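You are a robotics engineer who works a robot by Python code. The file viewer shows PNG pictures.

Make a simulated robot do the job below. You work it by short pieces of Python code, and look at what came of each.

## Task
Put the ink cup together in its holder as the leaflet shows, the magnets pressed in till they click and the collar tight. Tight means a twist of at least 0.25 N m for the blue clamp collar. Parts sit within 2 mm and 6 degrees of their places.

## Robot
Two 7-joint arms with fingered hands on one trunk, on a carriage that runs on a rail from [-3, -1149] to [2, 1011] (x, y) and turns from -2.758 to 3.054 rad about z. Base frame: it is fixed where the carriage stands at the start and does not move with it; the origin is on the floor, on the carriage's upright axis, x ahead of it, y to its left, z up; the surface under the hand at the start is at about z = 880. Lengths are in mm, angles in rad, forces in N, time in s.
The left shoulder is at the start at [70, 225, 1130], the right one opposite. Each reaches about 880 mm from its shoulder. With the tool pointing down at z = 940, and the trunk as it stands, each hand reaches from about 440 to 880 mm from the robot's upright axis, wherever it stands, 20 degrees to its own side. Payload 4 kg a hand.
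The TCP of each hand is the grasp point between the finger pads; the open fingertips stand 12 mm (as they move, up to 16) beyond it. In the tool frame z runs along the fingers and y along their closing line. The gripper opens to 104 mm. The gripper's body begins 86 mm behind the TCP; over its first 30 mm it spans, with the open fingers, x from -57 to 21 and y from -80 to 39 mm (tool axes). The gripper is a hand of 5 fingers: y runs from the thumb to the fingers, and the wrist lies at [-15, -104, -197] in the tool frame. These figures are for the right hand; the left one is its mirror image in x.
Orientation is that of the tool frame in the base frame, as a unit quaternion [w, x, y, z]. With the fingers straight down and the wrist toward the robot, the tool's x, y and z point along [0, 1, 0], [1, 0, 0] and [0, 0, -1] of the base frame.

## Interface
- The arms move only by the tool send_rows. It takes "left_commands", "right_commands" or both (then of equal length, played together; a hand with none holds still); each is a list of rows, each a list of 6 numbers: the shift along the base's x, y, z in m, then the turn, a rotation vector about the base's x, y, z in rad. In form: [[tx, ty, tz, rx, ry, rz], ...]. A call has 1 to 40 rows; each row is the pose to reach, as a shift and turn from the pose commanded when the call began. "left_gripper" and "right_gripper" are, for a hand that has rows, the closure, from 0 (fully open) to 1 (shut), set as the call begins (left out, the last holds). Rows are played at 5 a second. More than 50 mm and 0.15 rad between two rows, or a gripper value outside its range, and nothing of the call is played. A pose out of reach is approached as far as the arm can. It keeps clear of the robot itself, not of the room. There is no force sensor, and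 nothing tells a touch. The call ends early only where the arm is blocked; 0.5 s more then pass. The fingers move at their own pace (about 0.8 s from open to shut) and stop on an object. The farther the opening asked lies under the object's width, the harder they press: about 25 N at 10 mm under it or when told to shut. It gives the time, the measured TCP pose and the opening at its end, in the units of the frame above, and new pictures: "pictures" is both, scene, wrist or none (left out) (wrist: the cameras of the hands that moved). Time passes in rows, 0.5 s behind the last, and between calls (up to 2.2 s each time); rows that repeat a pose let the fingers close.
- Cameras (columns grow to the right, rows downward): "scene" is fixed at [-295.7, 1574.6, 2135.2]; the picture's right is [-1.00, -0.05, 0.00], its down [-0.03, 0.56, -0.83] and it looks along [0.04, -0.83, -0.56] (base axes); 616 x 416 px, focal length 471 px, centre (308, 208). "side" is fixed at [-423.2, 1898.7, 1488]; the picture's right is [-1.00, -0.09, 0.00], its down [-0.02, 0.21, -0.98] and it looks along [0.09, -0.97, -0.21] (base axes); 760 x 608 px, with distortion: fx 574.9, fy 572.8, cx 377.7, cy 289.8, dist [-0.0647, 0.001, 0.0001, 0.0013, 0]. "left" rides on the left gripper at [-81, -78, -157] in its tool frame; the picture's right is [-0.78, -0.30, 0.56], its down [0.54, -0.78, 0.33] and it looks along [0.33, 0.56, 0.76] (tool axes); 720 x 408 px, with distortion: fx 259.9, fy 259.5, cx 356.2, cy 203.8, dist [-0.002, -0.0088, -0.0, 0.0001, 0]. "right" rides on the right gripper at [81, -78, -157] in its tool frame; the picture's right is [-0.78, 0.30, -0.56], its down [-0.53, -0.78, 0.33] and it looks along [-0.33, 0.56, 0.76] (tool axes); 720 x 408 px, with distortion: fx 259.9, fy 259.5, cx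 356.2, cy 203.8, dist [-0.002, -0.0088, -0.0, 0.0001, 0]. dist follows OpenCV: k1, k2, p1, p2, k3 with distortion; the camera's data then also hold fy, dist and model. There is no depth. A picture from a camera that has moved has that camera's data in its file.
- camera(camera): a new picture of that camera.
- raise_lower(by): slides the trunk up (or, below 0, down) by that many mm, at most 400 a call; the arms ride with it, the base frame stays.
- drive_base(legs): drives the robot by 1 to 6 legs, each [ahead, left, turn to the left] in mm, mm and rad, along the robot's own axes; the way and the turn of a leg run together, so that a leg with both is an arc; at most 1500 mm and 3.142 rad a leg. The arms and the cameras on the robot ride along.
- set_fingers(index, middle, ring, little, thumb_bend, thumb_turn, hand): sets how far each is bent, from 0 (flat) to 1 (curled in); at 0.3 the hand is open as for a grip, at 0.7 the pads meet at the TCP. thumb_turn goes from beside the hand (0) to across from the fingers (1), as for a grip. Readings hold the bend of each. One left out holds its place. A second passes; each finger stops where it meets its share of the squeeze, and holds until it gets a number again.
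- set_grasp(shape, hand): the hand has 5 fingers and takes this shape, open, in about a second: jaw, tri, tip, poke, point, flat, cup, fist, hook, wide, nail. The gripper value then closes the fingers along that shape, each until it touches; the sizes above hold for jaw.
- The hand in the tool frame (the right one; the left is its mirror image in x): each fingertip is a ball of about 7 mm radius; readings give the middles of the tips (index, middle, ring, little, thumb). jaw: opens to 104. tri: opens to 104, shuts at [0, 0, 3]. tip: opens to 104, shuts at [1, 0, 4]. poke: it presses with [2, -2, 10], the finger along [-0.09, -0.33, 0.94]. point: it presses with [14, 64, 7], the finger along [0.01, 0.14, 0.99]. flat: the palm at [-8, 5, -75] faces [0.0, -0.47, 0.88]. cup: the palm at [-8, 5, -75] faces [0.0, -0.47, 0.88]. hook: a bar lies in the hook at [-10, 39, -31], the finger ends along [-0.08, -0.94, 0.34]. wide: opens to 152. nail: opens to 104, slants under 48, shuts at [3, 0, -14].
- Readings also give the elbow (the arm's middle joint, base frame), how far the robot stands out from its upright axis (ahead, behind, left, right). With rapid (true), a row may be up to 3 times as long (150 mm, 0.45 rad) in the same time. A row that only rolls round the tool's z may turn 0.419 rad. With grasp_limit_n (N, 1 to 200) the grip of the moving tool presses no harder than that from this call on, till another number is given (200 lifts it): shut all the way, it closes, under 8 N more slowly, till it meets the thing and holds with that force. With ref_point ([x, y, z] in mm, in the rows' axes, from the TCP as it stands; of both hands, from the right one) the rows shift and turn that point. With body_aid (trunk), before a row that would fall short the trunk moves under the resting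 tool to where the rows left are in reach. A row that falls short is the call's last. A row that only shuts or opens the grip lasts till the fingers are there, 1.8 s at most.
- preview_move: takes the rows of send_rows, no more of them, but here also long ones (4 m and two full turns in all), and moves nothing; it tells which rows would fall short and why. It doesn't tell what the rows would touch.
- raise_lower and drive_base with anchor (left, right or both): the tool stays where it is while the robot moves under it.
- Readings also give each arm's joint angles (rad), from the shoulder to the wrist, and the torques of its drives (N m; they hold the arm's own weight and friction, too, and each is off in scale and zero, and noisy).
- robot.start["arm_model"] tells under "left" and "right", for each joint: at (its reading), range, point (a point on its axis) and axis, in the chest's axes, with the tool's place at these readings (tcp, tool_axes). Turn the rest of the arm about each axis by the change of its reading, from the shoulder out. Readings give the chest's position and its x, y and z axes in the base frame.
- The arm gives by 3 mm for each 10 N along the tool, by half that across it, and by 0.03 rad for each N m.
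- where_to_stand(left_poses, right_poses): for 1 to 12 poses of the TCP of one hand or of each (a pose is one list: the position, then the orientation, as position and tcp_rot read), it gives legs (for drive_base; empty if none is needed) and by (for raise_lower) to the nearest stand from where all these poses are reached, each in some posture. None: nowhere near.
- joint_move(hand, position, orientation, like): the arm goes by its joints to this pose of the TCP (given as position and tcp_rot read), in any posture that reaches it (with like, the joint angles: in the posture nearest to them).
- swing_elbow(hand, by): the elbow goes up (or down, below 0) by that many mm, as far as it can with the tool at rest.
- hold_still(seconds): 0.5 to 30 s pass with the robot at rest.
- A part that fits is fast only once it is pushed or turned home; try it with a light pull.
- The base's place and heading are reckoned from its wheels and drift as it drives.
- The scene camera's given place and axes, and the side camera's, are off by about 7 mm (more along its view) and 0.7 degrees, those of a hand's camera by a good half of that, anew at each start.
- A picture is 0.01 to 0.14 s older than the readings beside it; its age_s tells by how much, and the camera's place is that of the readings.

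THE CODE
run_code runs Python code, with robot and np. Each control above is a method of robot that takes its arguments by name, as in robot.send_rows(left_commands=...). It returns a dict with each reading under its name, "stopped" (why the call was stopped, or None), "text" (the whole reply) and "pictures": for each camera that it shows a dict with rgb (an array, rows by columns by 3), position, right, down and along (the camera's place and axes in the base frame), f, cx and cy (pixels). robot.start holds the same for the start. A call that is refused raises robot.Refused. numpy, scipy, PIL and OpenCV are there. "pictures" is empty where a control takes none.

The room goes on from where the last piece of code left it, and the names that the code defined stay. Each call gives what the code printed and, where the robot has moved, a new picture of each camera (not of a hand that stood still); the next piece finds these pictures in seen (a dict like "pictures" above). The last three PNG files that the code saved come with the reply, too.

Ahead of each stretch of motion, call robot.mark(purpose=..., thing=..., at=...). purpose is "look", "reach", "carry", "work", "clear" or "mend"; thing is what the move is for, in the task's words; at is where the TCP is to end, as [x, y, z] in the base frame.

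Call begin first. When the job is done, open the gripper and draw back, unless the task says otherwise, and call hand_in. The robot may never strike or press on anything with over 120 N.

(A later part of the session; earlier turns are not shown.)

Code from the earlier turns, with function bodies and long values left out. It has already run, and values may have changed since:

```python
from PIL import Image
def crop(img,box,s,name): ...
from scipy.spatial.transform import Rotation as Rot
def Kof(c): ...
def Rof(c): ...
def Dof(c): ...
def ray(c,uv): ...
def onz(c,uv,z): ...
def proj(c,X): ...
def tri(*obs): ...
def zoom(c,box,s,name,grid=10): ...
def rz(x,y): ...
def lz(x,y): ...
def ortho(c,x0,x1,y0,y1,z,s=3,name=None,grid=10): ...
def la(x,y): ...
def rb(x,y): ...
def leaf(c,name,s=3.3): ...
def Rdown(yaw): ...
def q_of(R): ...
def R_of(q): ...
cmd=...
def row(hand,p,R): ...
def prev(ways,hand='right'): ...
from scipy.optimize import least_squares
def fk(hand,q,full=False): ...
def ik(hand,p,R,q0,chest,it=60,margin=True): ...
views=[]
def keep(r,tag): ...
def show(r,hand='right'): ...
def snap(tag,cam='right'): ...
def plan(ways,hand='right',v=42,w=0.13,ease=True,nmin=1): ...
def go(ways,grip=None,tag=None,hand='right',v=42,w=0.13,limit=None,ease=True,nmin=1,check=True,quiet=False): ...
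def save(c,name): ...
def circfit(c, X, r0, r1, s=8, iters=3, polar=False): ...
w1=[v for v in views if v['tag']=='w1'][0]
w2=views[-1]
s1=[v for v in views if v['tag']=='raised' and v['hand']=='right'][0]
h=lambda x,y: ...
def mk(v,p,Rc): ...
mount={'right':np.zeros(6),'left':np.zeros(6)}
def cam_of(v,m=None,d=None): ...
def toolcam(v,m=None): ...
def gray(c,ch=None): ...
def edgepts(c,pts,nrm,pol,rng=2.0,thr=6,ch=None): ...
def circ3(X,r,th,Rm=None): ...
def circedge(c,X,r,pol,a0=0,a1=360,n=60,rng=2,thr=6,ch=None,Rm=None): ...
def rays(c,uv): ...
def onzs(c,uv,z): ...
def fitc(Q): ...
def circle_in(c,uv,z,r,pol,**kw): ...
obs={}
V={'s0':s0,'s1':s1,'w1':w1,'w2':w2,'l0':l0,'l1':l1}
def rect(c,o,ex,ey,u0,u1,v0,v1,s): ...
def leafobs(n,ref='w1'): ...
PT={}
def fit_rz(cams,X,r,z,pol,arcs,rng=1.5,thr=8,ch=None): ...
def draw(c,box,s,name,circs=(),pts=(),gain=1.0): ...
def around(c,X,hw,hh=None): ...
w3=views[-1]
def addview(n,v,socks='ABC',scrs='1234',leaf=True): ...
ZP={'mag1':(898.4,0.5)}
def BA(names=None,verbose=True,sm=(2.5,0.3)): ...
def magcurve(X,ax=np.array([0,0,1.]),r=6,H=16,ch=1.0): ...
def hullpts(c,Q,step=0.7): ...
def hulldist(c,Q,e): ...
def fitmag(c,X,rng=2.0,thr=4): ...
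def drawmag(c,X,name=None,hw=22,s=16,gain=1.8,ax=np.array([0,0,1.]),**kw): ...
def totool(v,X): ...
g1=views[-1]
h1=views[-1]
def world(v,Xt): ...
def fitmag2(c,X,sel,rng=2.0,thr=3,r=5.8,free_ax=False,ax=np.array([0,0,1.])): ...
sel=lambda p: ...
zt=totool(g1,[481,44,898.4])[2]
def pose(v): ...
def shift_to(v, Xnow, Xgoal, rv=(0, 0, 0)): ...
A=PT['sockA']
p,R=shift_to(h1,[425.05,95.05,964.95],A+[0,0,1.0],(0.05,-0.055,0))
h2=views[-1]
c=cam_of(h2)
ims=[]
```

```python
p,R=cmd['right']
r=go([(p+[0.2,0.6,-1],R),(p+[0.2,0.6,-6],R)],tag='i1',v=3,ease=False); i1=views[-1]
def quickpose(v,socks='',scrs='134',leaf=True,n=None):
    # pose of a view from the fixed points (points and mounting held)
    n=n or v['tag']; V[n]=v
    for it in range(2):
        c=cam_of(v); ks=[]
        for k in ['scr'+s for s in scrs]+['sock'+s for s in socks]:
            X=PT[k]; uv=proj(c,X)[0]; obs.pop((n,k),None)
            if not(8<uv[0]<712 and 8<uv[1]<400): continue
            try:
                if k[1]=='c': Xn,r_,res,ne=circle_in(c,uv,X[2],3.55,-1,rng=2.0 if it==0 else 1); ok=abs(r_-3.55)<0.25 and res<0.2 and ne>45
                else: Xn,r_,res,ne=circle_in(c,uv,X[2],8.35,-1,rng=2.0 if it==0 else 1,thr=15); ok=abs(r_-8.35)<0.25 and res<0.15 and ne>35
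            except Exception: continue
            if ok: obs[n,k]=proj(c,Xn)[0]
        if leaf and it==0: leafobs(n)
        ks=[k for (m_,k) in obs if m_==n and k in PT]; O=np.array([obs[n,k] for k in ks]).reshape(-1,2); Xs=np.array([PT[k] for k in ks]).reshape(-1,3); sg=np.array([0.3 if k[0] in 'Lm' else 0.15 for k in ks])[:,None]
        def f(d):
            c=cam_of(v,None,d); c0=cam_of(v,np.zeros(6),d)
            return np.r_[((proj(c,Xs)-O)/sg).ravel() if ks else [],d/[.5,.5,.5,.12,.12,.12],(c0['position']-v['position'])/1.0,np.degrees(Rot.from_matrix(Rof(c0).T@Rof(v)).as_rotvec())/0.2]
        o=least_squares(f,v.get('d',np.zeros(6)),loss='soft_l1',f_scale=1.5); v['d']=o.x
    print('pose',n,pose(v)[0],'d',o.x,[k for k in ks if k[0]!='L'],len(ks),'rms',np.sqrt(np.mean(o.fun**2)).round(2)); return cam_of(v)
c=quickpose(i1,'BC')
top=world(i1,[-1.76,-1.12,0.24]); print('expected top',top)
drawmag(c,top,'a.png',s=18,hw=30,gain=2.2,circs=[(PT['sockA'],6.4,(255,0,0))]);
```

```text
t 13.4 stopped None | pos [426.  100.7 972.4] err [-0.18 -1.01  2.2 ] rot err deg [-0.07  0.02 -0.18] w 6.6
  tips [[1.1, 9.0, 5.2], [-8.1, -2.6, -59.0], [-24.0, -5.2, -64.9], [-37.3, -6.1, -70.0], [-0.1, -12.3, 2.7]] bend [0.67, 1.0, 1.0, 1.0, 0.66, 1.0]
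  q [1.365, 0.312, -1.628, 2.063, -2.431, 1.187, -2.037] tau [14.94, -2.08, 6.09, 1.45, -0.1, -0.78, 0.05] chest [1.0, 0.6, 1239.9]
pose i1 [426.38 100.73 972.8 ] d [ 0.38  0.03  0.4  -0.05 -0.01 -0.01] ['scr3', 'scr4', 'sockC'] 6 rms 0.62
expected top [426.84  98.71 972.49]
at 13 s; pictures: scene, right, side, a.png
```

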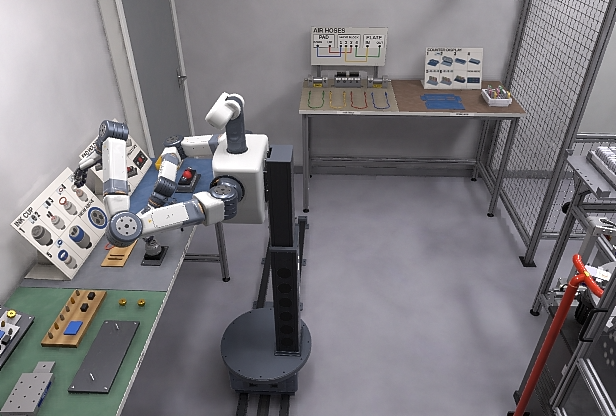

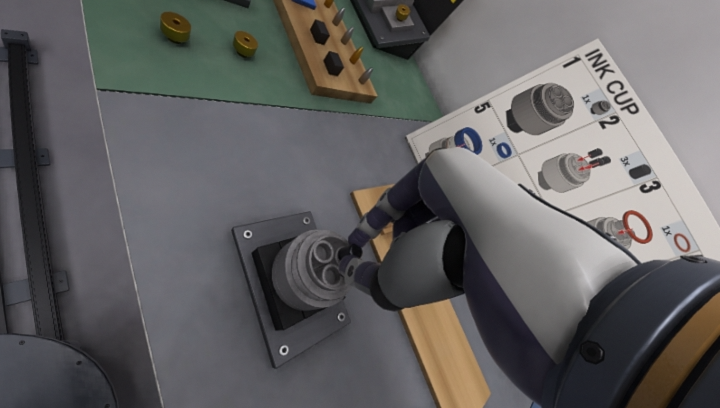

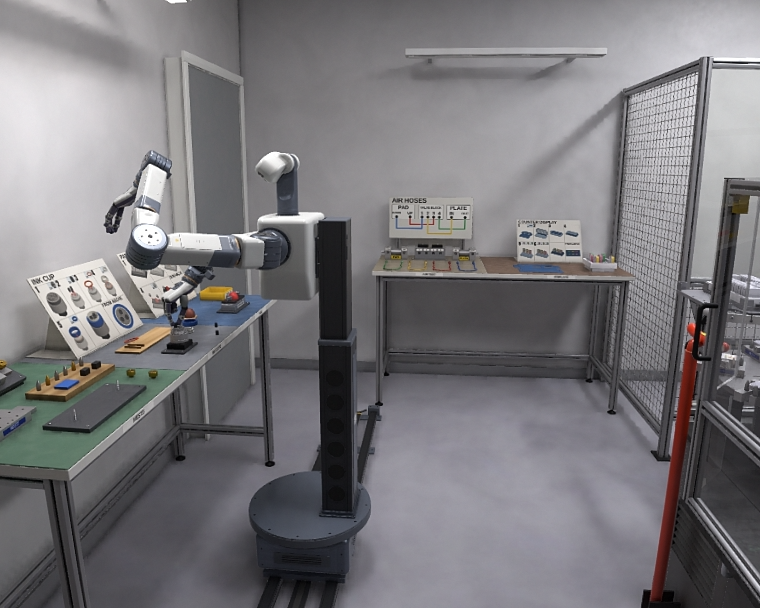

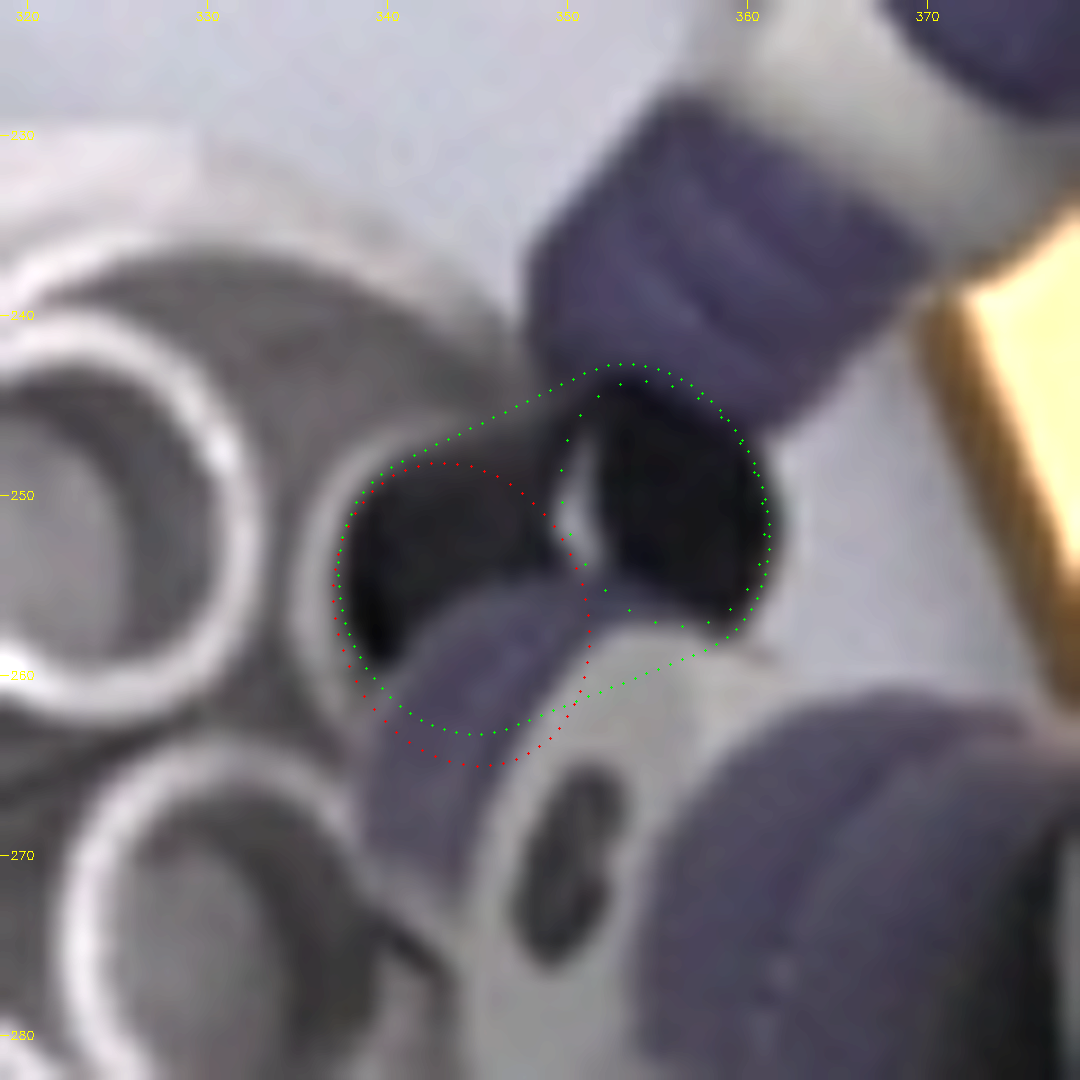

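```python
p,R=cmd['right']
r=go([(p+[-1.4,-1.0,0],R)],tag='i2'); i2=views[-1]
c=quickpose(i2,'BC')
top=world(i2,[-1.76,-1.12,0.24]); print('expected top',top)
drawmag(c,top,'a.png',s=18,hw=30,gain=2.2,circs=[(PT['sockA'],6.4,(255,0,0))]);
```

```text
t 13.8 stopped None | pos [425.5 100.6 972.5] err [ 0.72 -0.11  2.3 ] rot err deg [-0.07  0.02 -0.18] w 6.6
  tips [[1.1, 9.0, 5.2], [-8.1, -2.6, -59.0], [-24.0, -5.2, -64.9], [-37.3, -6.1, -70.0], [-0.1, -12.3, 2.7]] bend [0.67, 1.0, 1.0, 1.0, 0.66, 1.0]
  q [1.365, 0.312, -1.628, 2.065, -2.433, 1.189, -2.035] tau [14.38, -2.39, 5.69, 1.96, -0.13, -0.57, 0.0] chest [1.1, 0.6, 1239.8]
pose i2 [425.91 100.65 973.03] d [ 0.41  0.05  0.53 -0.03  0.01 -0.02] ['scr3', 'scr4', 'sockC'] 6 rms 0.77
expected top [426.37  98.63 972.72]
at 14 s; pictures: scene, side, a.png
```

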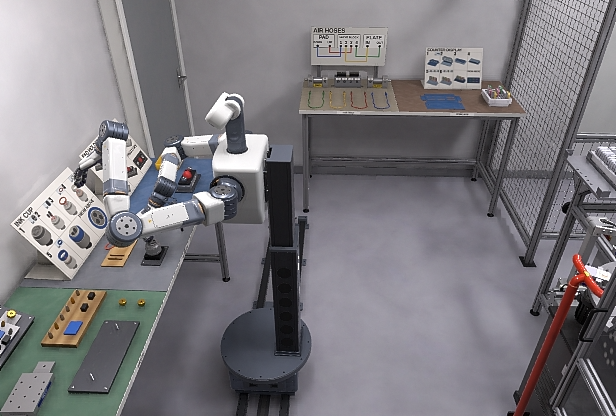

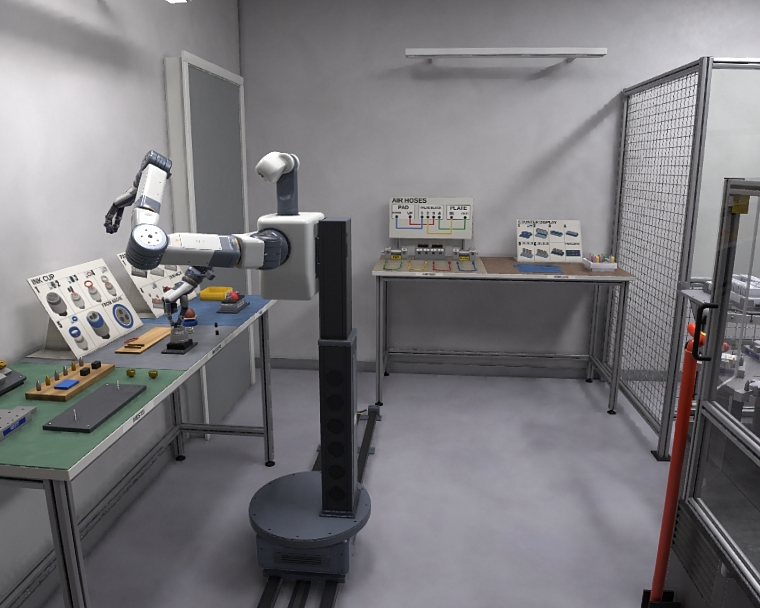

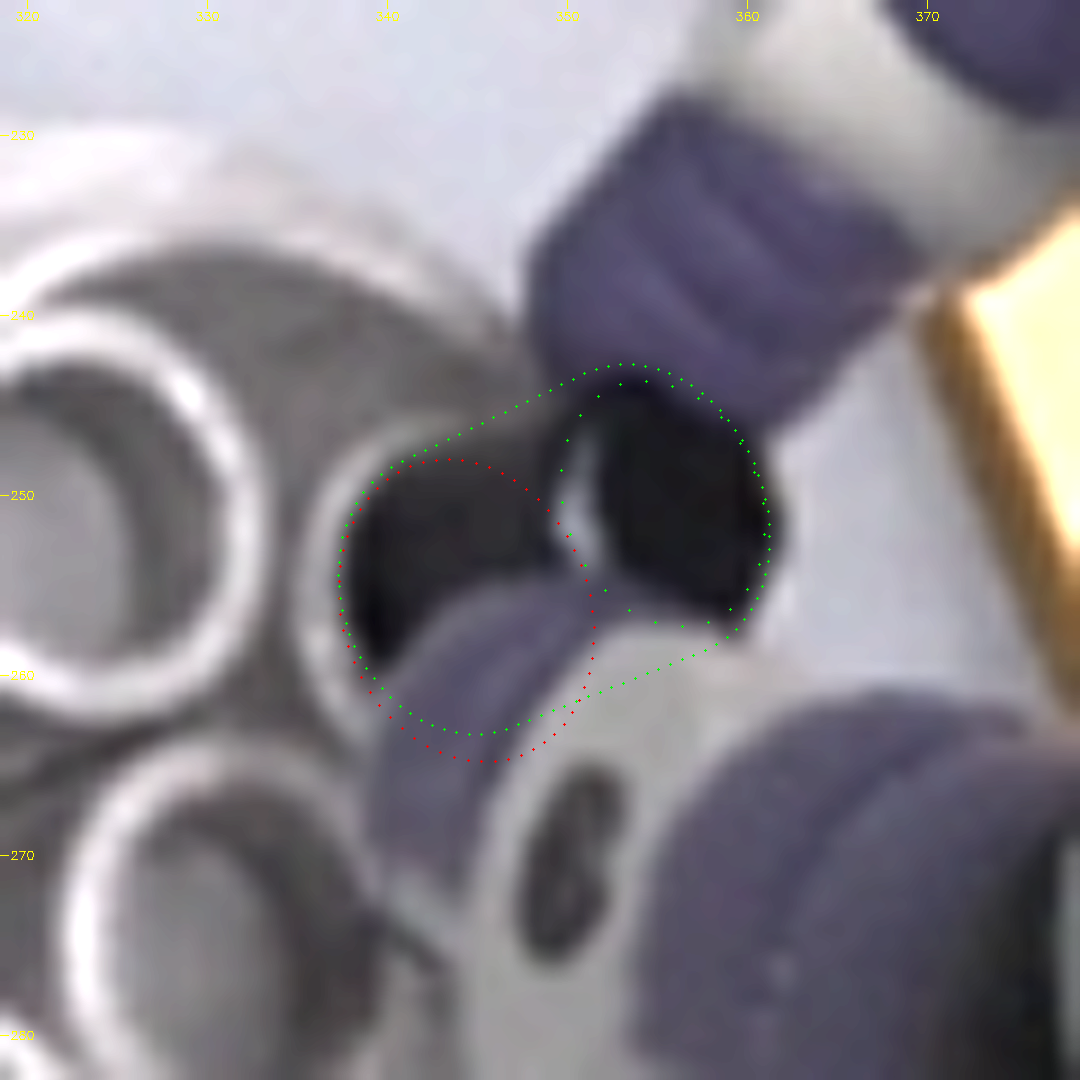

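```python
p,R=cmd['right']
robot.mark(purpose='clear',thing='first magnet',at=[426,99,992])
r=go([(p+[0,0,2],R)],grip=0.78)
r=go([([A[0]+0.3,A[1]+0.8,992],45)],tag='o1',v=12); o1=views[-1]
c=quickpose(o1,'BC')
drawmag(c,np.array([A[0],A[1],972.5]),'a.png',s=16,hw=34,gain=2.0,circs=[(PT['sockA'],6.4,(255,0,0))]);
```

```text
t 14.5 stopped None | pos [423.9 101.  973.2] err [-0.88  0.29  1.  ] rot err deg [-0.39  0.15 -0.18] w 12.0
  tips [[1.5, 13.2, 4.3], [-8.1, -2.6, -59.0], [-24.0, -5.2, -64.9], [-37.3, -6.1, -70.0], [-0.9, -16.7, 2.9]] bend [0.64, 1.0, 1.0, 1.0, 0.64, 1.0]
  q [1.365, 0.312, -1.63, 2.068, -2.431, 1.192, -2.033] tau [16.31, -2.9, 8.53, 1.59, -0.65, -0.71, 0.02] chest [1.2, 0.9, 1239.7]
t 15.4 stopped None | pos [425.   99.7 993.2] err [-0.86  1.1   1.2 ] rot err deg [-0.11  0.04 -0.03] w 25.3
  tips [[0.4, 19.1, 3.4], [-9.3, -5.2, -47.2], [-25.3, -6.9, -56.0], [-36.4, -8.3, -62.6], [0.2, -19.6, 3.2]] bend [0.6, 0.93, 0.96, 0.96, 0.6, 1.0]
  q [1.426, 0.293, -1.59, 2.035, -2.271, 1.227, -2.086] tau [17.22, -2.71, 8.78, 0.44, -0.54, -0.67, 0.01] chest [1.2, 0.9, 1239.8]
pose o1 [425.53  98.51 993.04] d [ 0.53 -1.19 -0.16 -0.1   0.14 -0.13] ['scr1', 'scr3', 'scr4', 'sockB', 'sockC'] 8 rms 0.93
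at 15 s; pictures: scene, right, side, a.png
```

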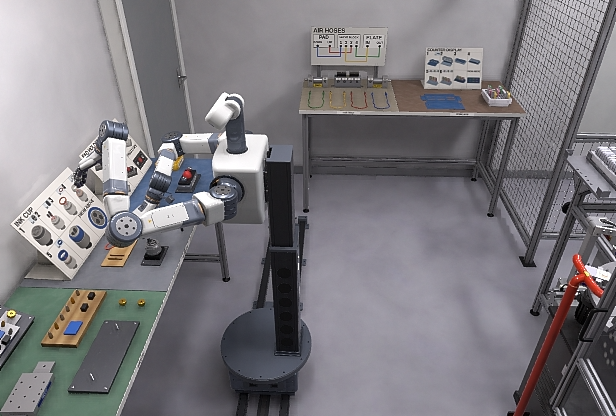

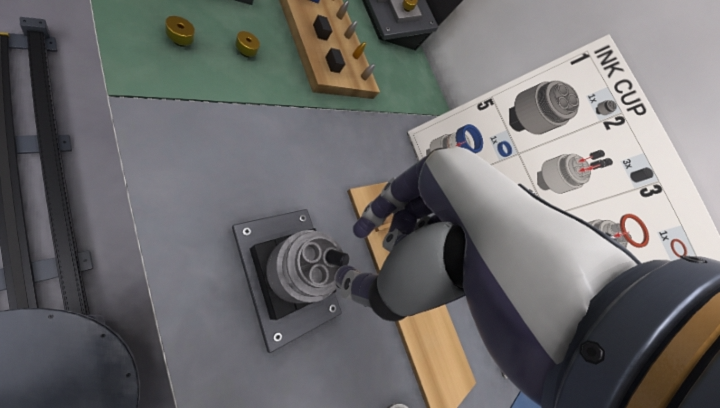

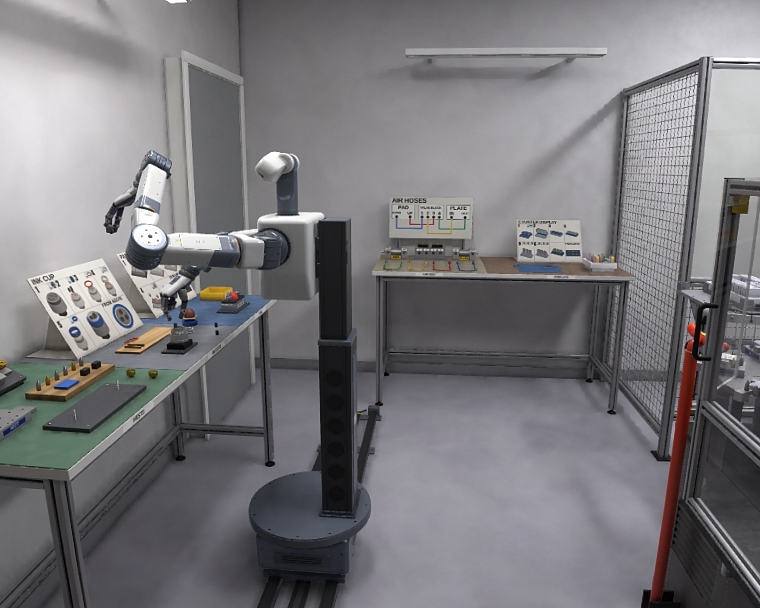

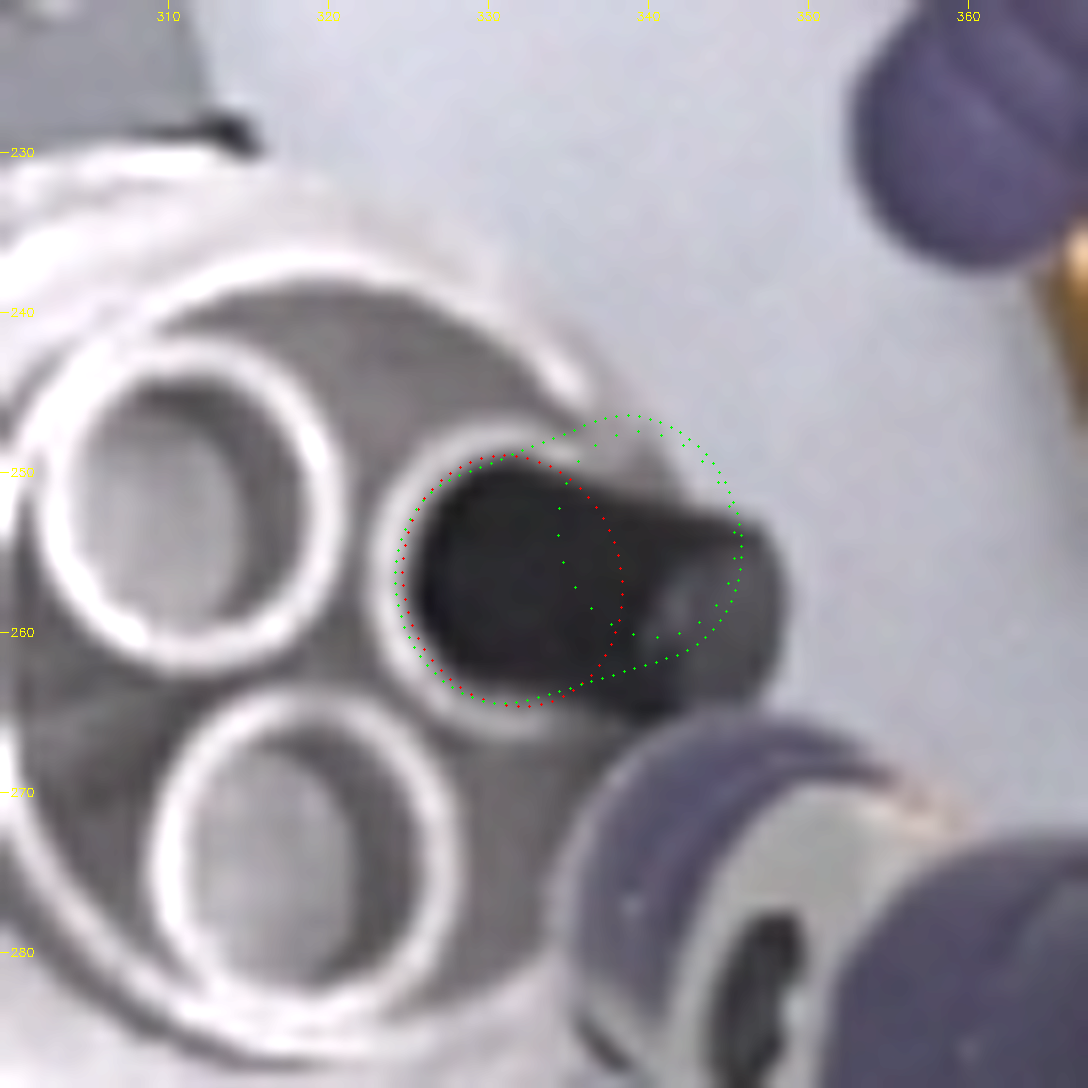

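```python
def fitmag3(c,X,ax,sel,base,rng=1.5,thr=3,r=5.8,wb=1.0):
    # base: xy where the axis crosses the rim plane is held near the socket's middle
    x=np.r_[X,ax[:2]/ax[2]]
    for it in range(6):
        a=np.r_[x[3:],1]; p,n=hullpts(c,magcurve(x[:3],a,r=r),0.5); k=sel(p); e=edgepts(c,p[k],n[k],1,rng,thr)
        def f(x):
            a=np.r_[x[3:],1]; b=x[:3]+a*(base[2]-x[2])
            return np.r_[hulldist(c,magcurve(x[:3],a,r=r),e),wb*(b[:2]-base[:2])*3]
        o=least_squares(f,x,loss='soft_l1',f_scale=0.3); x=o.x
    a=np.r_[x[3:],1]; a/=np.linalg.norm(a)
    return x[:3],a,np.median(np.abs(o.fun)).round(2),len(e)
selo=lambda p:((p[:,0]>334)&(p[:,1]<263.5))|((p[:,0]>334)&(p[:,0]<340))
o=fitmag3(c,np.array([A[0]+3,A[1]-4.5,972]),np.array([0.2,-0.33,1]),selo,A); print(o,'bottom',o[0]-16*o[1],'tilt',np.degrees(np.arccos(o[1][2])))
im=drawmag(c,o[0],None,s=18,hw=22,gain=3.0,ax=o[1],circs=[(PT['sockA'],6.4,(255,0,0))])
im2=draw(c,around(c,o[0]-8*o[1],22),18,None,gain=3.0)
Image.fromarray(np.hstack([im,im2])).save('a.png')
cl=snap('lo1','left'); cl=cam_of(cl); draw(cl,around(cl,A,40),12,'b.png',circs=[(PT['sockA'],6.4,(255,0,0))]);
```

```text
(array([431.09,  91.08, 968.99]), array([ 0.41, -0.51,  0.75]), np.float64(0.1), 59) bottom [424.49  99.26 956.93] tilt 41.07542046431479
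at 15 s; pictures: a.png, b.png
```

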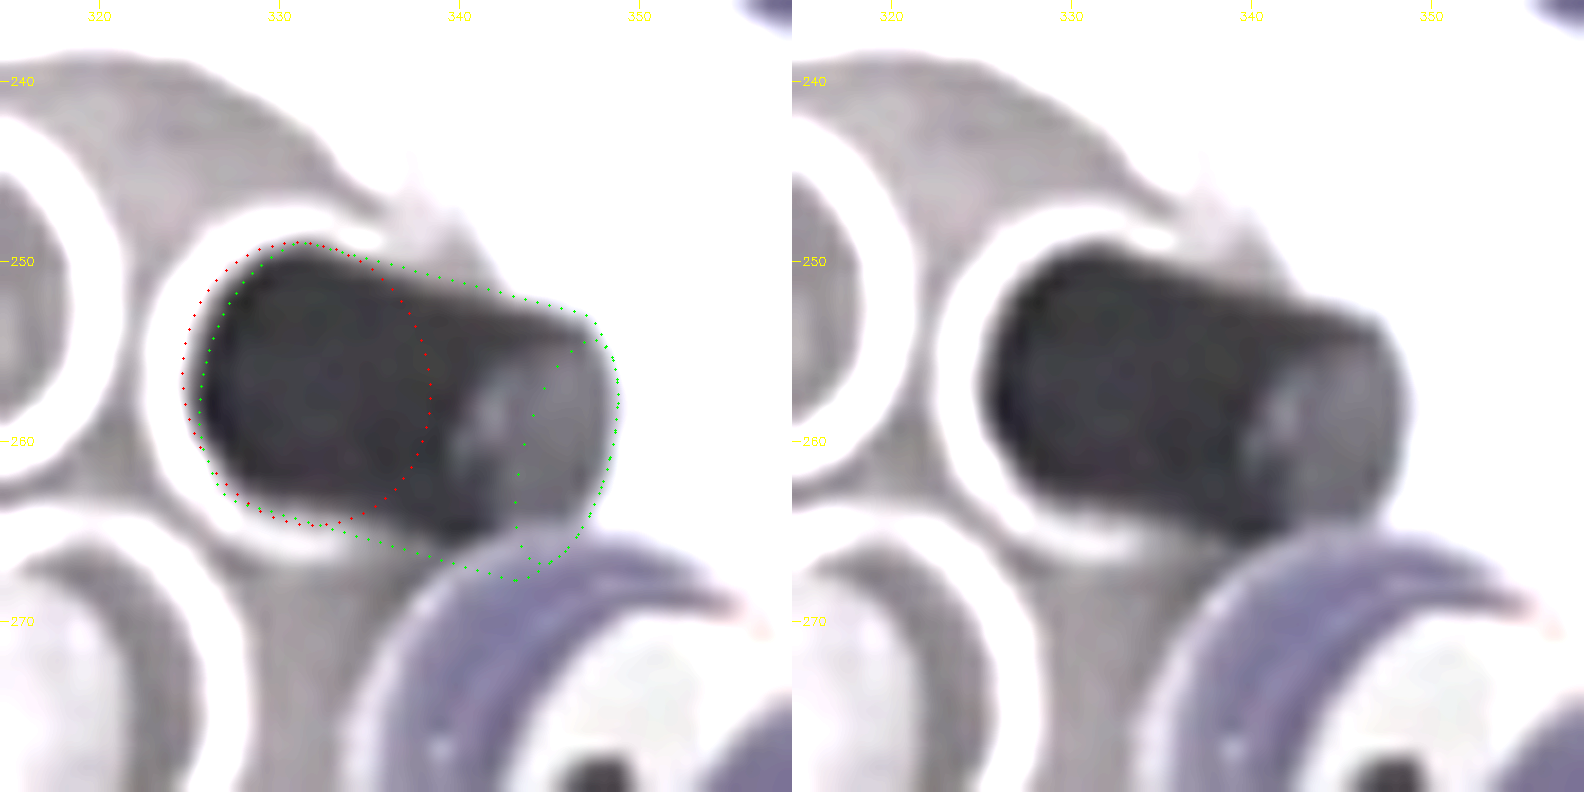

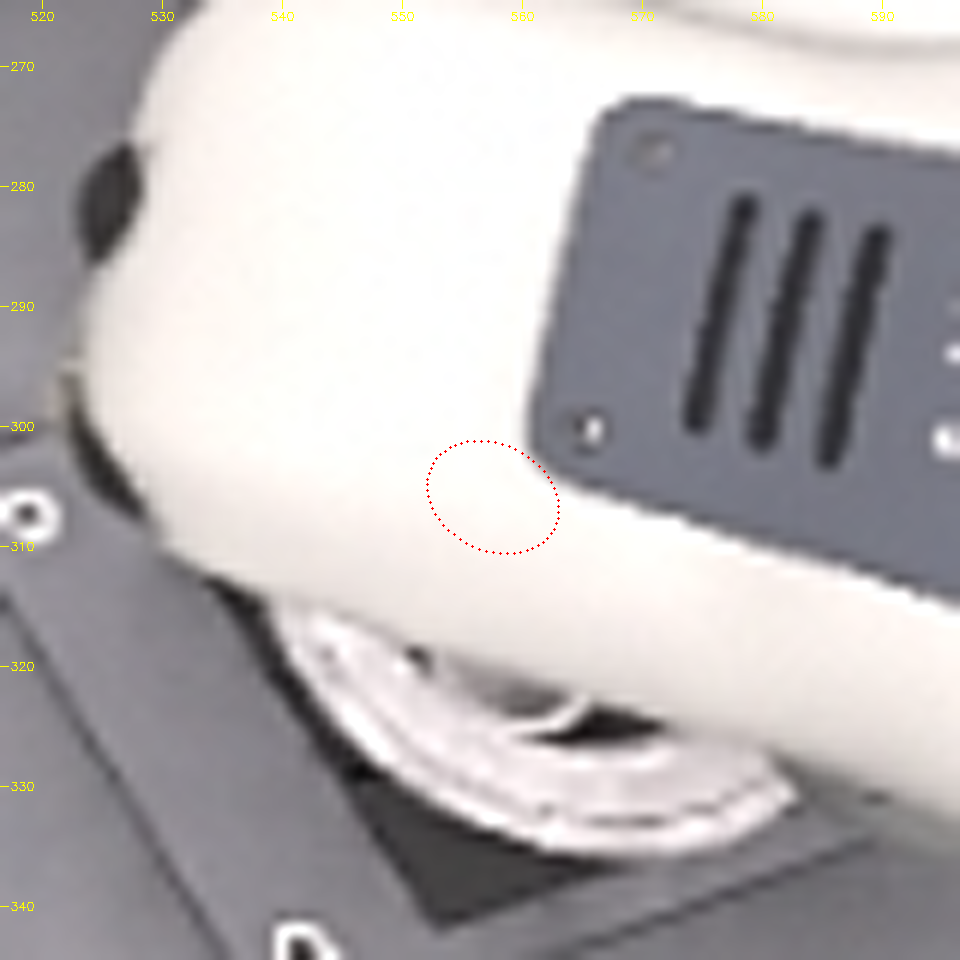

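```python
def imcirc(v,c0,r0,a0,a1,pol=1,ch=None,thr=3):
    x=np.r_[c0,r0]
    for it in range(4):
        th=np.radians(np.linspace(a0,a1,40)); n=np.c_[np.cos(th),np.sin(th)]; e=edgepts(v,x[:2]+x[2]*n,n,pol,1.8,thr,ch)
        o=least_squares(lambda x:np.linalg.norm(e-x[:2],axis=1)-x[2],x,loss='soft_l1',f_scale=0.2); x=o.x
    return x,np.median(np.abs(o.fun)).round(2),len(e)
for v,ci,ct in ((s1,(375,189.5),(324,339)),(w1,(366.5,214.5),(338,296)),(w2,(361.5,228),(343.5,277.5)),(w3,(361.5,228),(343.5,277.5)),(o1,(361.3,228.5),(344.5,276))):
    tc=toolcam(v); pr=proj(tc,v['tips'][[0,4]]); dist=np.linalg.norm(v['tips'][[0,4]]-tc['position'],axis=1)
    a=imcirc(v,ci,8.5,70,210); b=imcirc(v,ct,10.5,170,270)
    print(v['tag'],'index',a,'r mm',(a[0][2]*dist[0]/260).round(1),'obs-pred',a[0][:2]-pr[0],'| thumb',b,(b[0][2]*dist[1]/260).round(1),b[0][:2]-pr[1])
m2_=mount['right']+[0,0,1,0,0,0]; print('per mm z',proj(toolcam(w2,m2_),w2['tips'][[0,4]])-proj(toolcam(w2),w2['tips'][[0,4]]))
c=cam_of(o1)
def frame(ax):
    ax=ax/np.linalg.norm(ax); e1=np.cross(ax,[0.3,1,0.01]); e1/=np.linalg.norm(e1); return np.c_[e1,np.cross(ax,e1),ax]
ims=[]
for tl in (22,27,32):
    def mkp(x):
        a=np.array([np.sin(np.radians(tl))*np.cos(x[3]),np.sin(np.radians(tl))*np.sin(x[3]),np.cos(np.radians(tl))]); return x[:3],a
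    x=np.array([430,92.5,971,-0.9])
    for it in range(5):
        X,a=mkp(x); p,n=hullpts(c,magcurve(X,a,r=5.8),0.5); k=selo(p); e=edgepts(c,p[k],n[k],1,1.5,3)
        def f(x):
            X,a=mkp(x); b=X+a/a[2]*(A[2]-X[2]); return np.r_[hulldist(c,magcurve(X,a,r=5.8),e),(b[:2]-A[:2])*1.0]
        o=least_squares(f,x,loss='soft_l1',f_scale=0.3); x=o.x
    X,a=mkp(x); print(tl,X,a,np.degrees(x[3]).round(),'bottom',X-16*a,o.cost.round(2)); ims.append(drawmag(c,X,None,s=16,hw=17,gain=3.0,ax=a))
Image.fromarray(np.hstack(ims)).save('a.png')
```

```text
raised index (array([375.07, 189.92,   7.84]), np.float64(0.08), 40) r mm 6.7 obs-pred [1.99 0.61] | thumb (array([333.05, 342.29,  20.88]), np.float64(0.11), 34) 14.1 [9.22 8.64]
w1 index (array([367.04, 214.57,   8.57]), np.float64(0.07), 40) r mm 6.9 obs-pred [2.84 2.12] | thumb (array([340.59, 298.07,  13.25]), np.float64(0.16), 37) 9.2 [4.75 2.74]
w2 index (array([361.71, 227.69,   8.76]), np.float64(0.04), 40) r mm 6.8 obs-pred [2.92 0.19] | thumb (array([345.73, 278.95,  12.34]), np.float64(0.07), 40) 8.8 [3.13 3.55]
w3 index (array([363.24, 228.15,  10.2 ]), np.float64(0.15), 28) r mm 7.9 obs-pred [4.45 0.65] | thumb (array([346.21, 279.58,  13.06]), np.float64(0.08), 40) 9.3 [3.6  4.18]
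o1 index (array([360.99, 229.  ,   8.52]), np.float64(0.07), 40) r mm 6.6 obs-pred [2.28 2.15] | thumb (array([346.82, 277.56,  11.23]), np.float64(0.16), 40) 8.0 [3.98 4.04]
per mm z [[ 0.73 -0.34]
 [ 0.76 -0.17]]
22 [427.39  92.22 972.39] [ 0.08 -0.37  0.93] -78.0 bottom [426.18  98.09 957.56] 2.83
27 [428.49  91.85 971.3 ] [ 0.17 -0.42  0.89] -68.0 bottom [425.81  98.6  957.05] 2.43
32 [429.58  91.61 970.29] [ 0.26 -0.46  0.85] -60.0 bottom [425.35  98.96 956.72] 2.29
at 15 s; pictures: a.png
```

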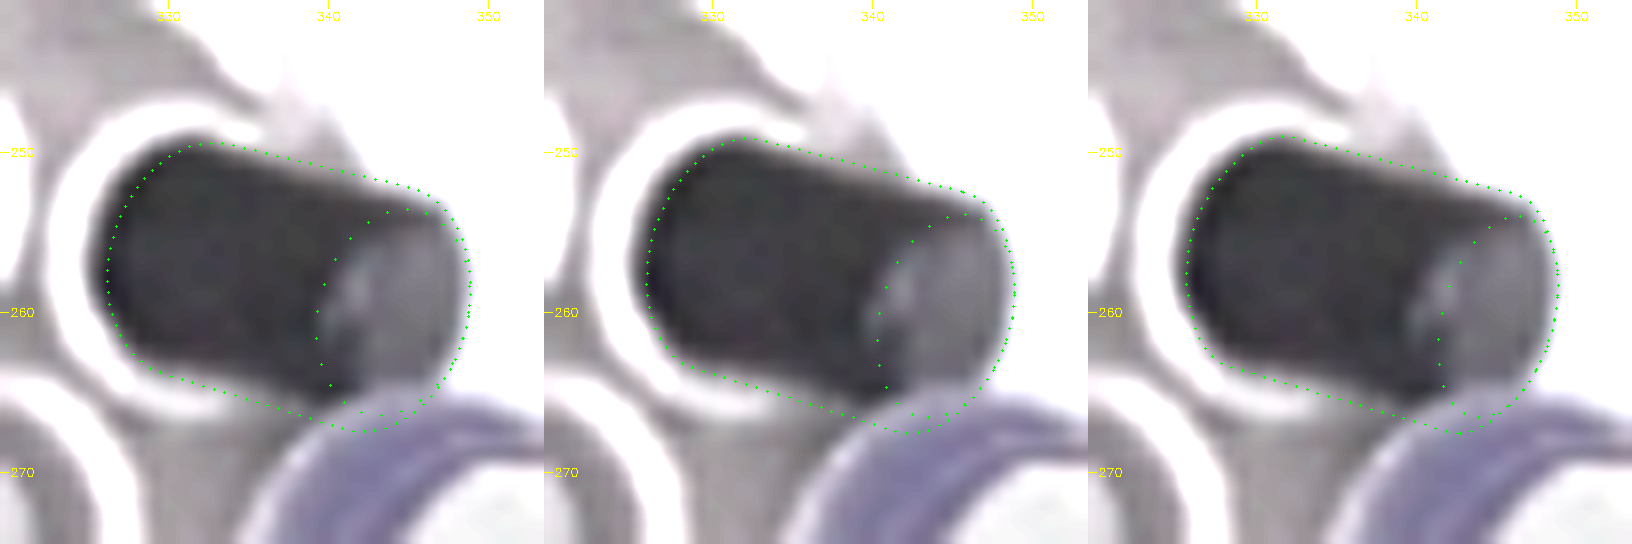

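```python
TIPOBS=[(s1,0,(375.07,189.92)),(w1,0,(367.04,214.57)),(w2,0,(361.71,227.69)),(o1,0,(360.99,229.0))]
def BA(names=None,verbose=True,sm=(3.0,0.3)):
    names=names or list(V)
    from collections import Counter
    cnt=Counter(k for (n,k) in obs if n in names and n!='s1'); keys=[k for k in cnt if cnt[k]>=2]
    X0=np.array([PT[k] if k in PT else tri(*[(cam_of(V[n]),obs[n,k]) for n in names if (n,k) in obs])[0] for k in keys])
    idx={n:[i for i,k in enumerate(keys) if (n,k) in obs] for n in names}; O={n:np.array([obs[n,keys[i]] for i in idx[n]]).reshape(-1,2) for n in names}
    sig={n:np.array([0.3 if keys[i][0] in 'Lm' else 0.15 for i in idx[n]])[:,None] for n in names}
    nv=len(names)
    def vres(i,n,m,Di,X):
        v=V[n]; c=cam_of(v,m,Di); r=[]
        if len(idx[n]): r.append(((proj(c,X[idx[n]])-O[n])/sig[n]).ravel())
        r.append(Di/[.55,.55,.55,.12,.12,.12])
        c0=cam_of(v,np.zeros(6),Di); r.append((c0['position']-v['position'])/1.0); r.append(np.degrees(Rot.from_matrix(Rof(c0).T@Rof(v)).as_rotvec())/0.2)
        return np.concatenate(r)
    def extra(X,m):
        r=[]
        for pre in('scr','sock'):
            z=np.array([X[i,2] for i,k in enumerate(keys) if k.startswith(pre)]); r.append((z-z.mean())/0.1)
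        for k,(z,s) in ZP.items(): r.append([(X[keys.index(k),2]-z)/s])
        for v,i,uv in TIPOBS: r.append((proj(toolcam(v,m),v['tips'][i])[0]-uv)/1.2)
        return np.concatenate(r)
    def f(x):
        m={'right':x[:6],'left':x[6:12]}; D=x[12:12+6*nv].reshape(nv,6); X=x[12+6*nv:].reshape(-1,3)
        return np.concatenate([x[:12]/np.tile([sm[0]]*3+[sm[1]]*3,2)]+[vres(i,n,m[V[n]['hand']],D[i],X) for i,n in enumerate(names)]+[extra(X,x[:6])])
    x0=np.r_[mount['right'],mount['left'],np.concatenate([V[n].get('d',np.zeros(6)) for n in names]),X0.ravel()]
    N=len(f(x0)); Sp=np.zeros((N,len(x0)),bool); Sp[:12,:12]=np.eye(12); a=12; b=12+6*nv
    for i,n in enumerate(names):
        L_=2*len(idx[n])+12; mo=0 if V[n]['hand']=='right' else 6
        Sp[a:a+L_,mo:mo+6]=1; Sp[a:a+L_,12+6*i:18+6*i]=1
        for j,k in enumerate(idx[n]): Sp[a+2*j:a+2*j+2,b+3*k:b+3*k+3]=1
        a+=L_
    for k,kk in enumerate(keys):
        if kk[0]!='L': Sp[a:,b+3*k+2]=1
    Sp[a:,:6]=1
    from scipy.optimize._numdiff import approx_derivative,group_columns
    from scipy.sparse import csr_matrix
    Sp=csr_matrix(Sp); gr=group_columns(Sp)
    o=least_squares(f,x0,jac=lambda x:approx_derivative(f,x,method='2-point',abs_step=1e-4,sparsity=(Sp,gr)).toarray(),loss='soft_l1',f_scale=1.5,max_nfev=30)
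    x=o.x; mount['right']=x[:6]; mount['left']=x[6:12]
    cov=np.linalg.pinv(o.jac.T@o.jac); sd=np.sqrt(np.diag(cov))
    for i,n in enumerate(names): V[n]['d']=x[12+6*i:18+6*i]
    for i,k in enumerate(keys): PT[k]=x[b+3*i:b+3*i+3]
    if verbose:
        print('rms',round(np.sqrt(np.mean(o.fun**2)),2),'mountR',x[:6],'sd',sd[:6])
        for n in names[-3:]: print(n,V[n]['d'],len(idx[n]))
        for i,k in enumerate(keys):
            if k[0]!='L' and k[:3]!='scr': print(k,PT[k],sd[b+3*i:b+3*i+3])
Aold=PT['sockA'].copy(); ZP={'mag1':(896.3,1.5)}; BA()
A=PT['sockA']; Mtop=np.array([429.4,91.6,970.5])-Aold+A; tl=np.radians(31); az=np.radians(-61)
Max=np.array([np.sin(tl)*np.cos(az),np.sin(tl)*np.sin(az),np.cos(tl)])
def Ralign(ax,yaw):
    k=np.cross([0,0,1.],ax); s=np.linalg.norm(k); return Rot.from_rotvec(k/max(s,1e-9)*np.arctan2(s,ax[2]))*Rdown(yaw)
Rm_=Ralign(Max,30); print(Mtop,Max)
robot.mark(purpose='mend',thing='first magnet',at=list(Mtop))
r=go([(Mtop+Max*20,Rm_)],grip=0.76,tag='m1a'); ma=views[-1]
c=quickpose(ma,'BC'); drawmag(c,Mtop,'a.png',s=16,hw=34,gain=2.0,ax=Max,circs=[(PT['sockA'],6.4,(255,0,0))]);
```

```text
rms 0.44 mountR [-2.3   0.44  5.35  0.16  0.05  0.03] sd [0.6  0.65 0.89 0.09 0.08 0.13]
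i1 [ 0.21  0.18  0.28 -0.05  0.01  0.02] 15
i2 [ 0.23  0.18  0.45 -0.03  0.03 -0.  ] 15
o1 [ 0.49 -1.   -0.23 -0.1   0.15 -0.13] 16
sockA [425.3   99.36 957.  ] [0.77 0.5  0.99]
sockB [409.76  90.32 956.98] [0.75 0.49 0.99]
sockC [409.73 108.36 956.95] [0.76 0.5  0.99]
mag1 [480.59  45.38 896.67] [0.81 0.56 1.09]
[429.06  93.14 968.58] [ 0.25 -0.45  0.86]
t 17.0 stopped None | pos [433.1  84.2 985.8] err [-0.95  0.07  0.08] rot err deg [ 0.03 -0.01 -0.06] w 26.7
  tips [[-0.3, 20.1, 4.7], [-7.8, -4.1, -46.9], [-25.3, -6.9, -56.0], [-35.8, -7.9, -62.0], [-0.4, -21.1, 3.0]] bend [0.6, 0.93, 0.95, 0.96, 0.6, 1.0]
  q [1.178, 0.546, -1.443, 2.058, -2.244, 0.89, -1.895] tau [17.08, -2.21, 8.07, 2.51, -0.23, -1.14, -0.04] chest [1.2, 0.7, 1239.8]
pose m1a [433.9   84.08 986.1 ] d [ 0.8  -0.12  0.3  -0.03  0.03 -0.01] ['scr1', 'scr3', 'scr4', 'sockC'] 4 rms 0.65
at 17 s; pictures: scene, right, side, a.png
```

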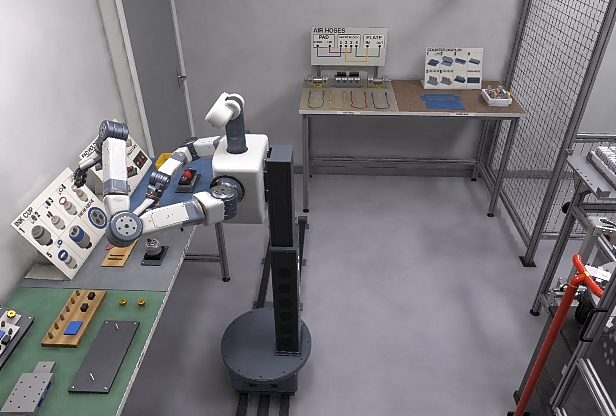

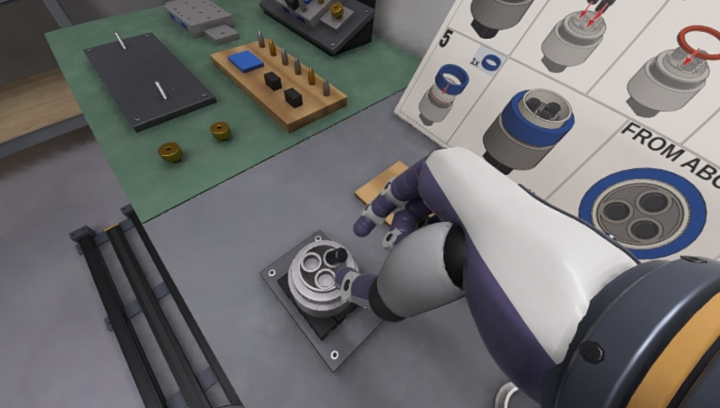

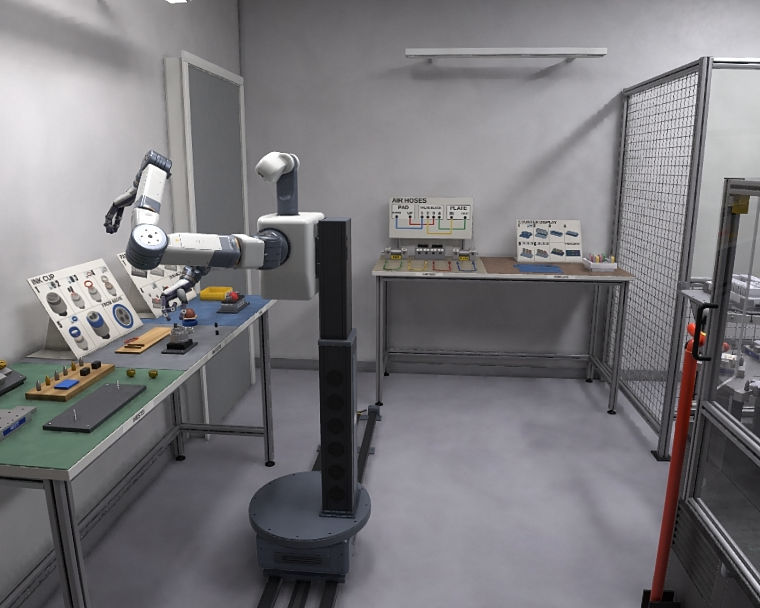

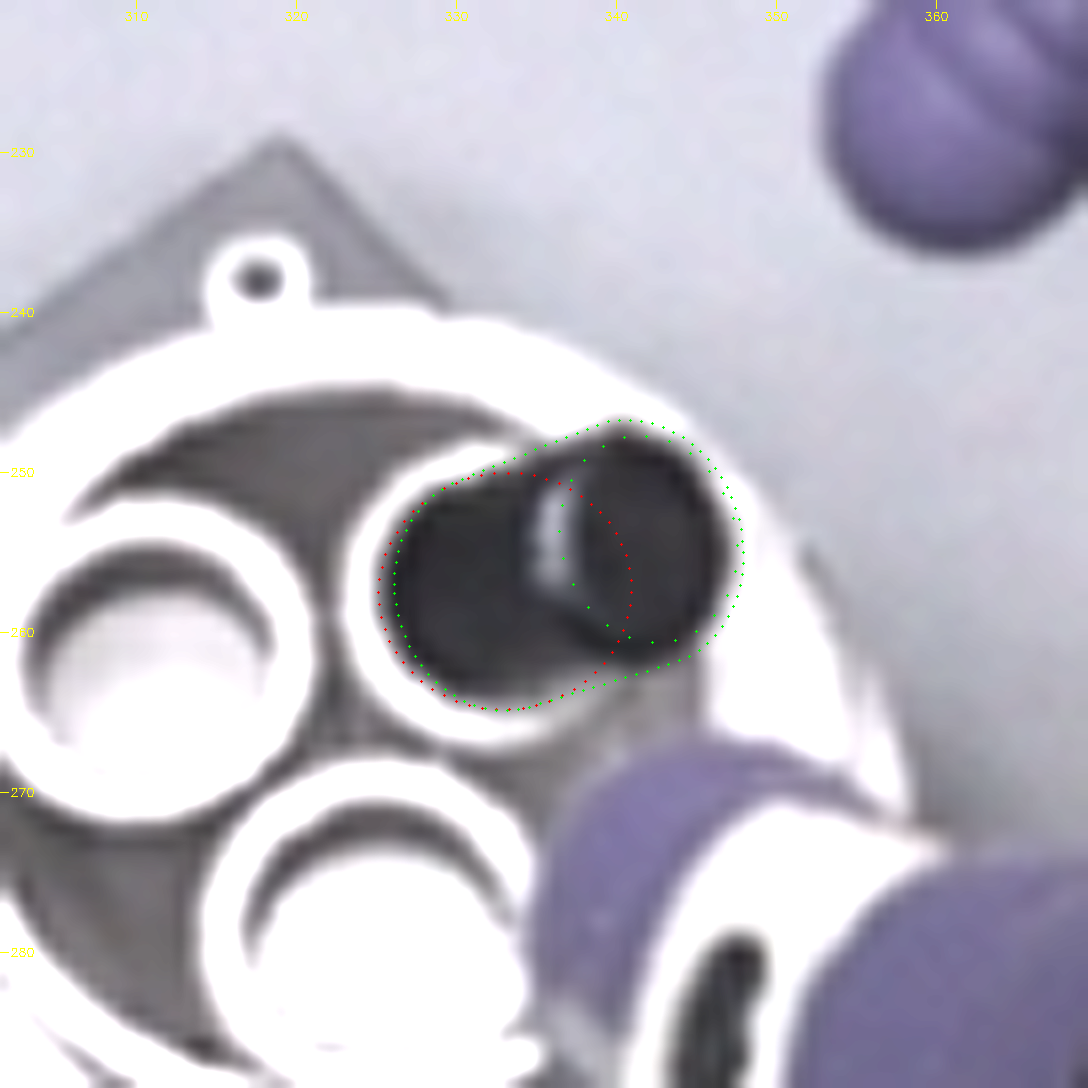

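```python
BA(); A=PT['sockA']
def fitmagN(cs,sels,X,ax,r=5.8,H=16,dims=False):
    x=np.r_[X,ax[:2]/ax[2],r,H]
    for it in range(5):
        E=[]
        for c,sel_ in zip(cs,sels):
            p,n=hullpts(c,magcurve(x[:3],np.r_[x[3:5],1],r=x[5],H=x[6]),0.5); k=sel_(p); E.append(edgepts(c,p[k],n[k],1,1.5,3))
        f=lambda x:np.concatenate([hulldist(c,magcurve(x[:3],np.r_[x[3:5],1],r=x[5],H=x[6]),e) for c,e in zip(cs,E)]+[[(x[5]-r)*(1 if dims else 100),(x[6]-H)*100]])
        o=least_squares(f,x,loss='soft_l1',f_scale=0.3); x=o.x
    a=np.r_[x[3:5],1]; a/=np.linalg.norm(a); return x[:3],a,x[5:],np.median(np.abs(o.fun)).round(2)
o=fitmagN([cam_of(o1),cam_of(ma)],[selo,lambda p:p[:,0]>333],Mtop,Max,dims=True); print(o,np.degrees(np.arccos(o[1][2])),np.degrees(np.arctan2(o[1][1],o[1][0])),'bottom',o[0]-16*o[1]-A)
Mtop,Max=o[0],o[1]; print('tool',totool(ma,Mtop),pose(ma)[1].inv().apply(Max))
Image.fromarray(np.hstack([drawmag(cam_of(v),Mtop,None,s=18,hw=20,gain=1.6,ax=Max) for v in(o1,ma)])).save('a.png')
c=cam_of(ma)
for k in 'C':
    X=PT['sock'+k]; print(k,'inner',fit_rz([c,cam_of(w3),cam_of(g1)],X,6.5,X[2],1,[(0,360)]),'floor',fit_rz([c,cam_of(w3),cam_of(g1),cam_of(o1)],X,6.3,X[2]-7,-1,[(0,80)]))
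zoom(w3,(215,85,330,200),11,'b.png');
```

```text
rms 0.44 mountR [-1.97  0.33  4.83  0.19  0.04  0.04] sd [0.53 0.62 0.71 0.08 0.08 0.12]
i2 [ 0.23  0.21  0.41 -0.03  0.03 -0.  ] 15
o1 [ 0.45 -0.98 -0.29 -0.09  0.15 -0.13] 16
m1a [ 0.57  0.06  0.24 -0.02  0.03 -0.02] 4
sockA [424.85  99.43 957.54] [0.68 0.49 0.81]
sockB [409.31  90.39 957.53] [0.66 0.48 0.81]
sockC [409.28 108.42 957.5 ] [0.67 0.49 0.8 ]
mag1 [480.14  45.45 897.11] [0.75 0.54 1.02]
(array([428.32,  93.24, 969.77]), array([ 0.26, -0.46,  0.85]), array([ 5.61, 16.  ]), np.float64(0.17)) 31.63707592946966 -60.39008345031663 bottom [-0.67  1.1  -1.39]
tool [ 0.57 -0.33 19.32] [-0.01  0.01 -1.  ]
C inner (np.float64(6.36), np.float64(957.26), 0.12, 253) floor (np.float64(6.35), np.float64(949.66), 0.06, 77)
at 17 s; pictures: a.png, b.png
```

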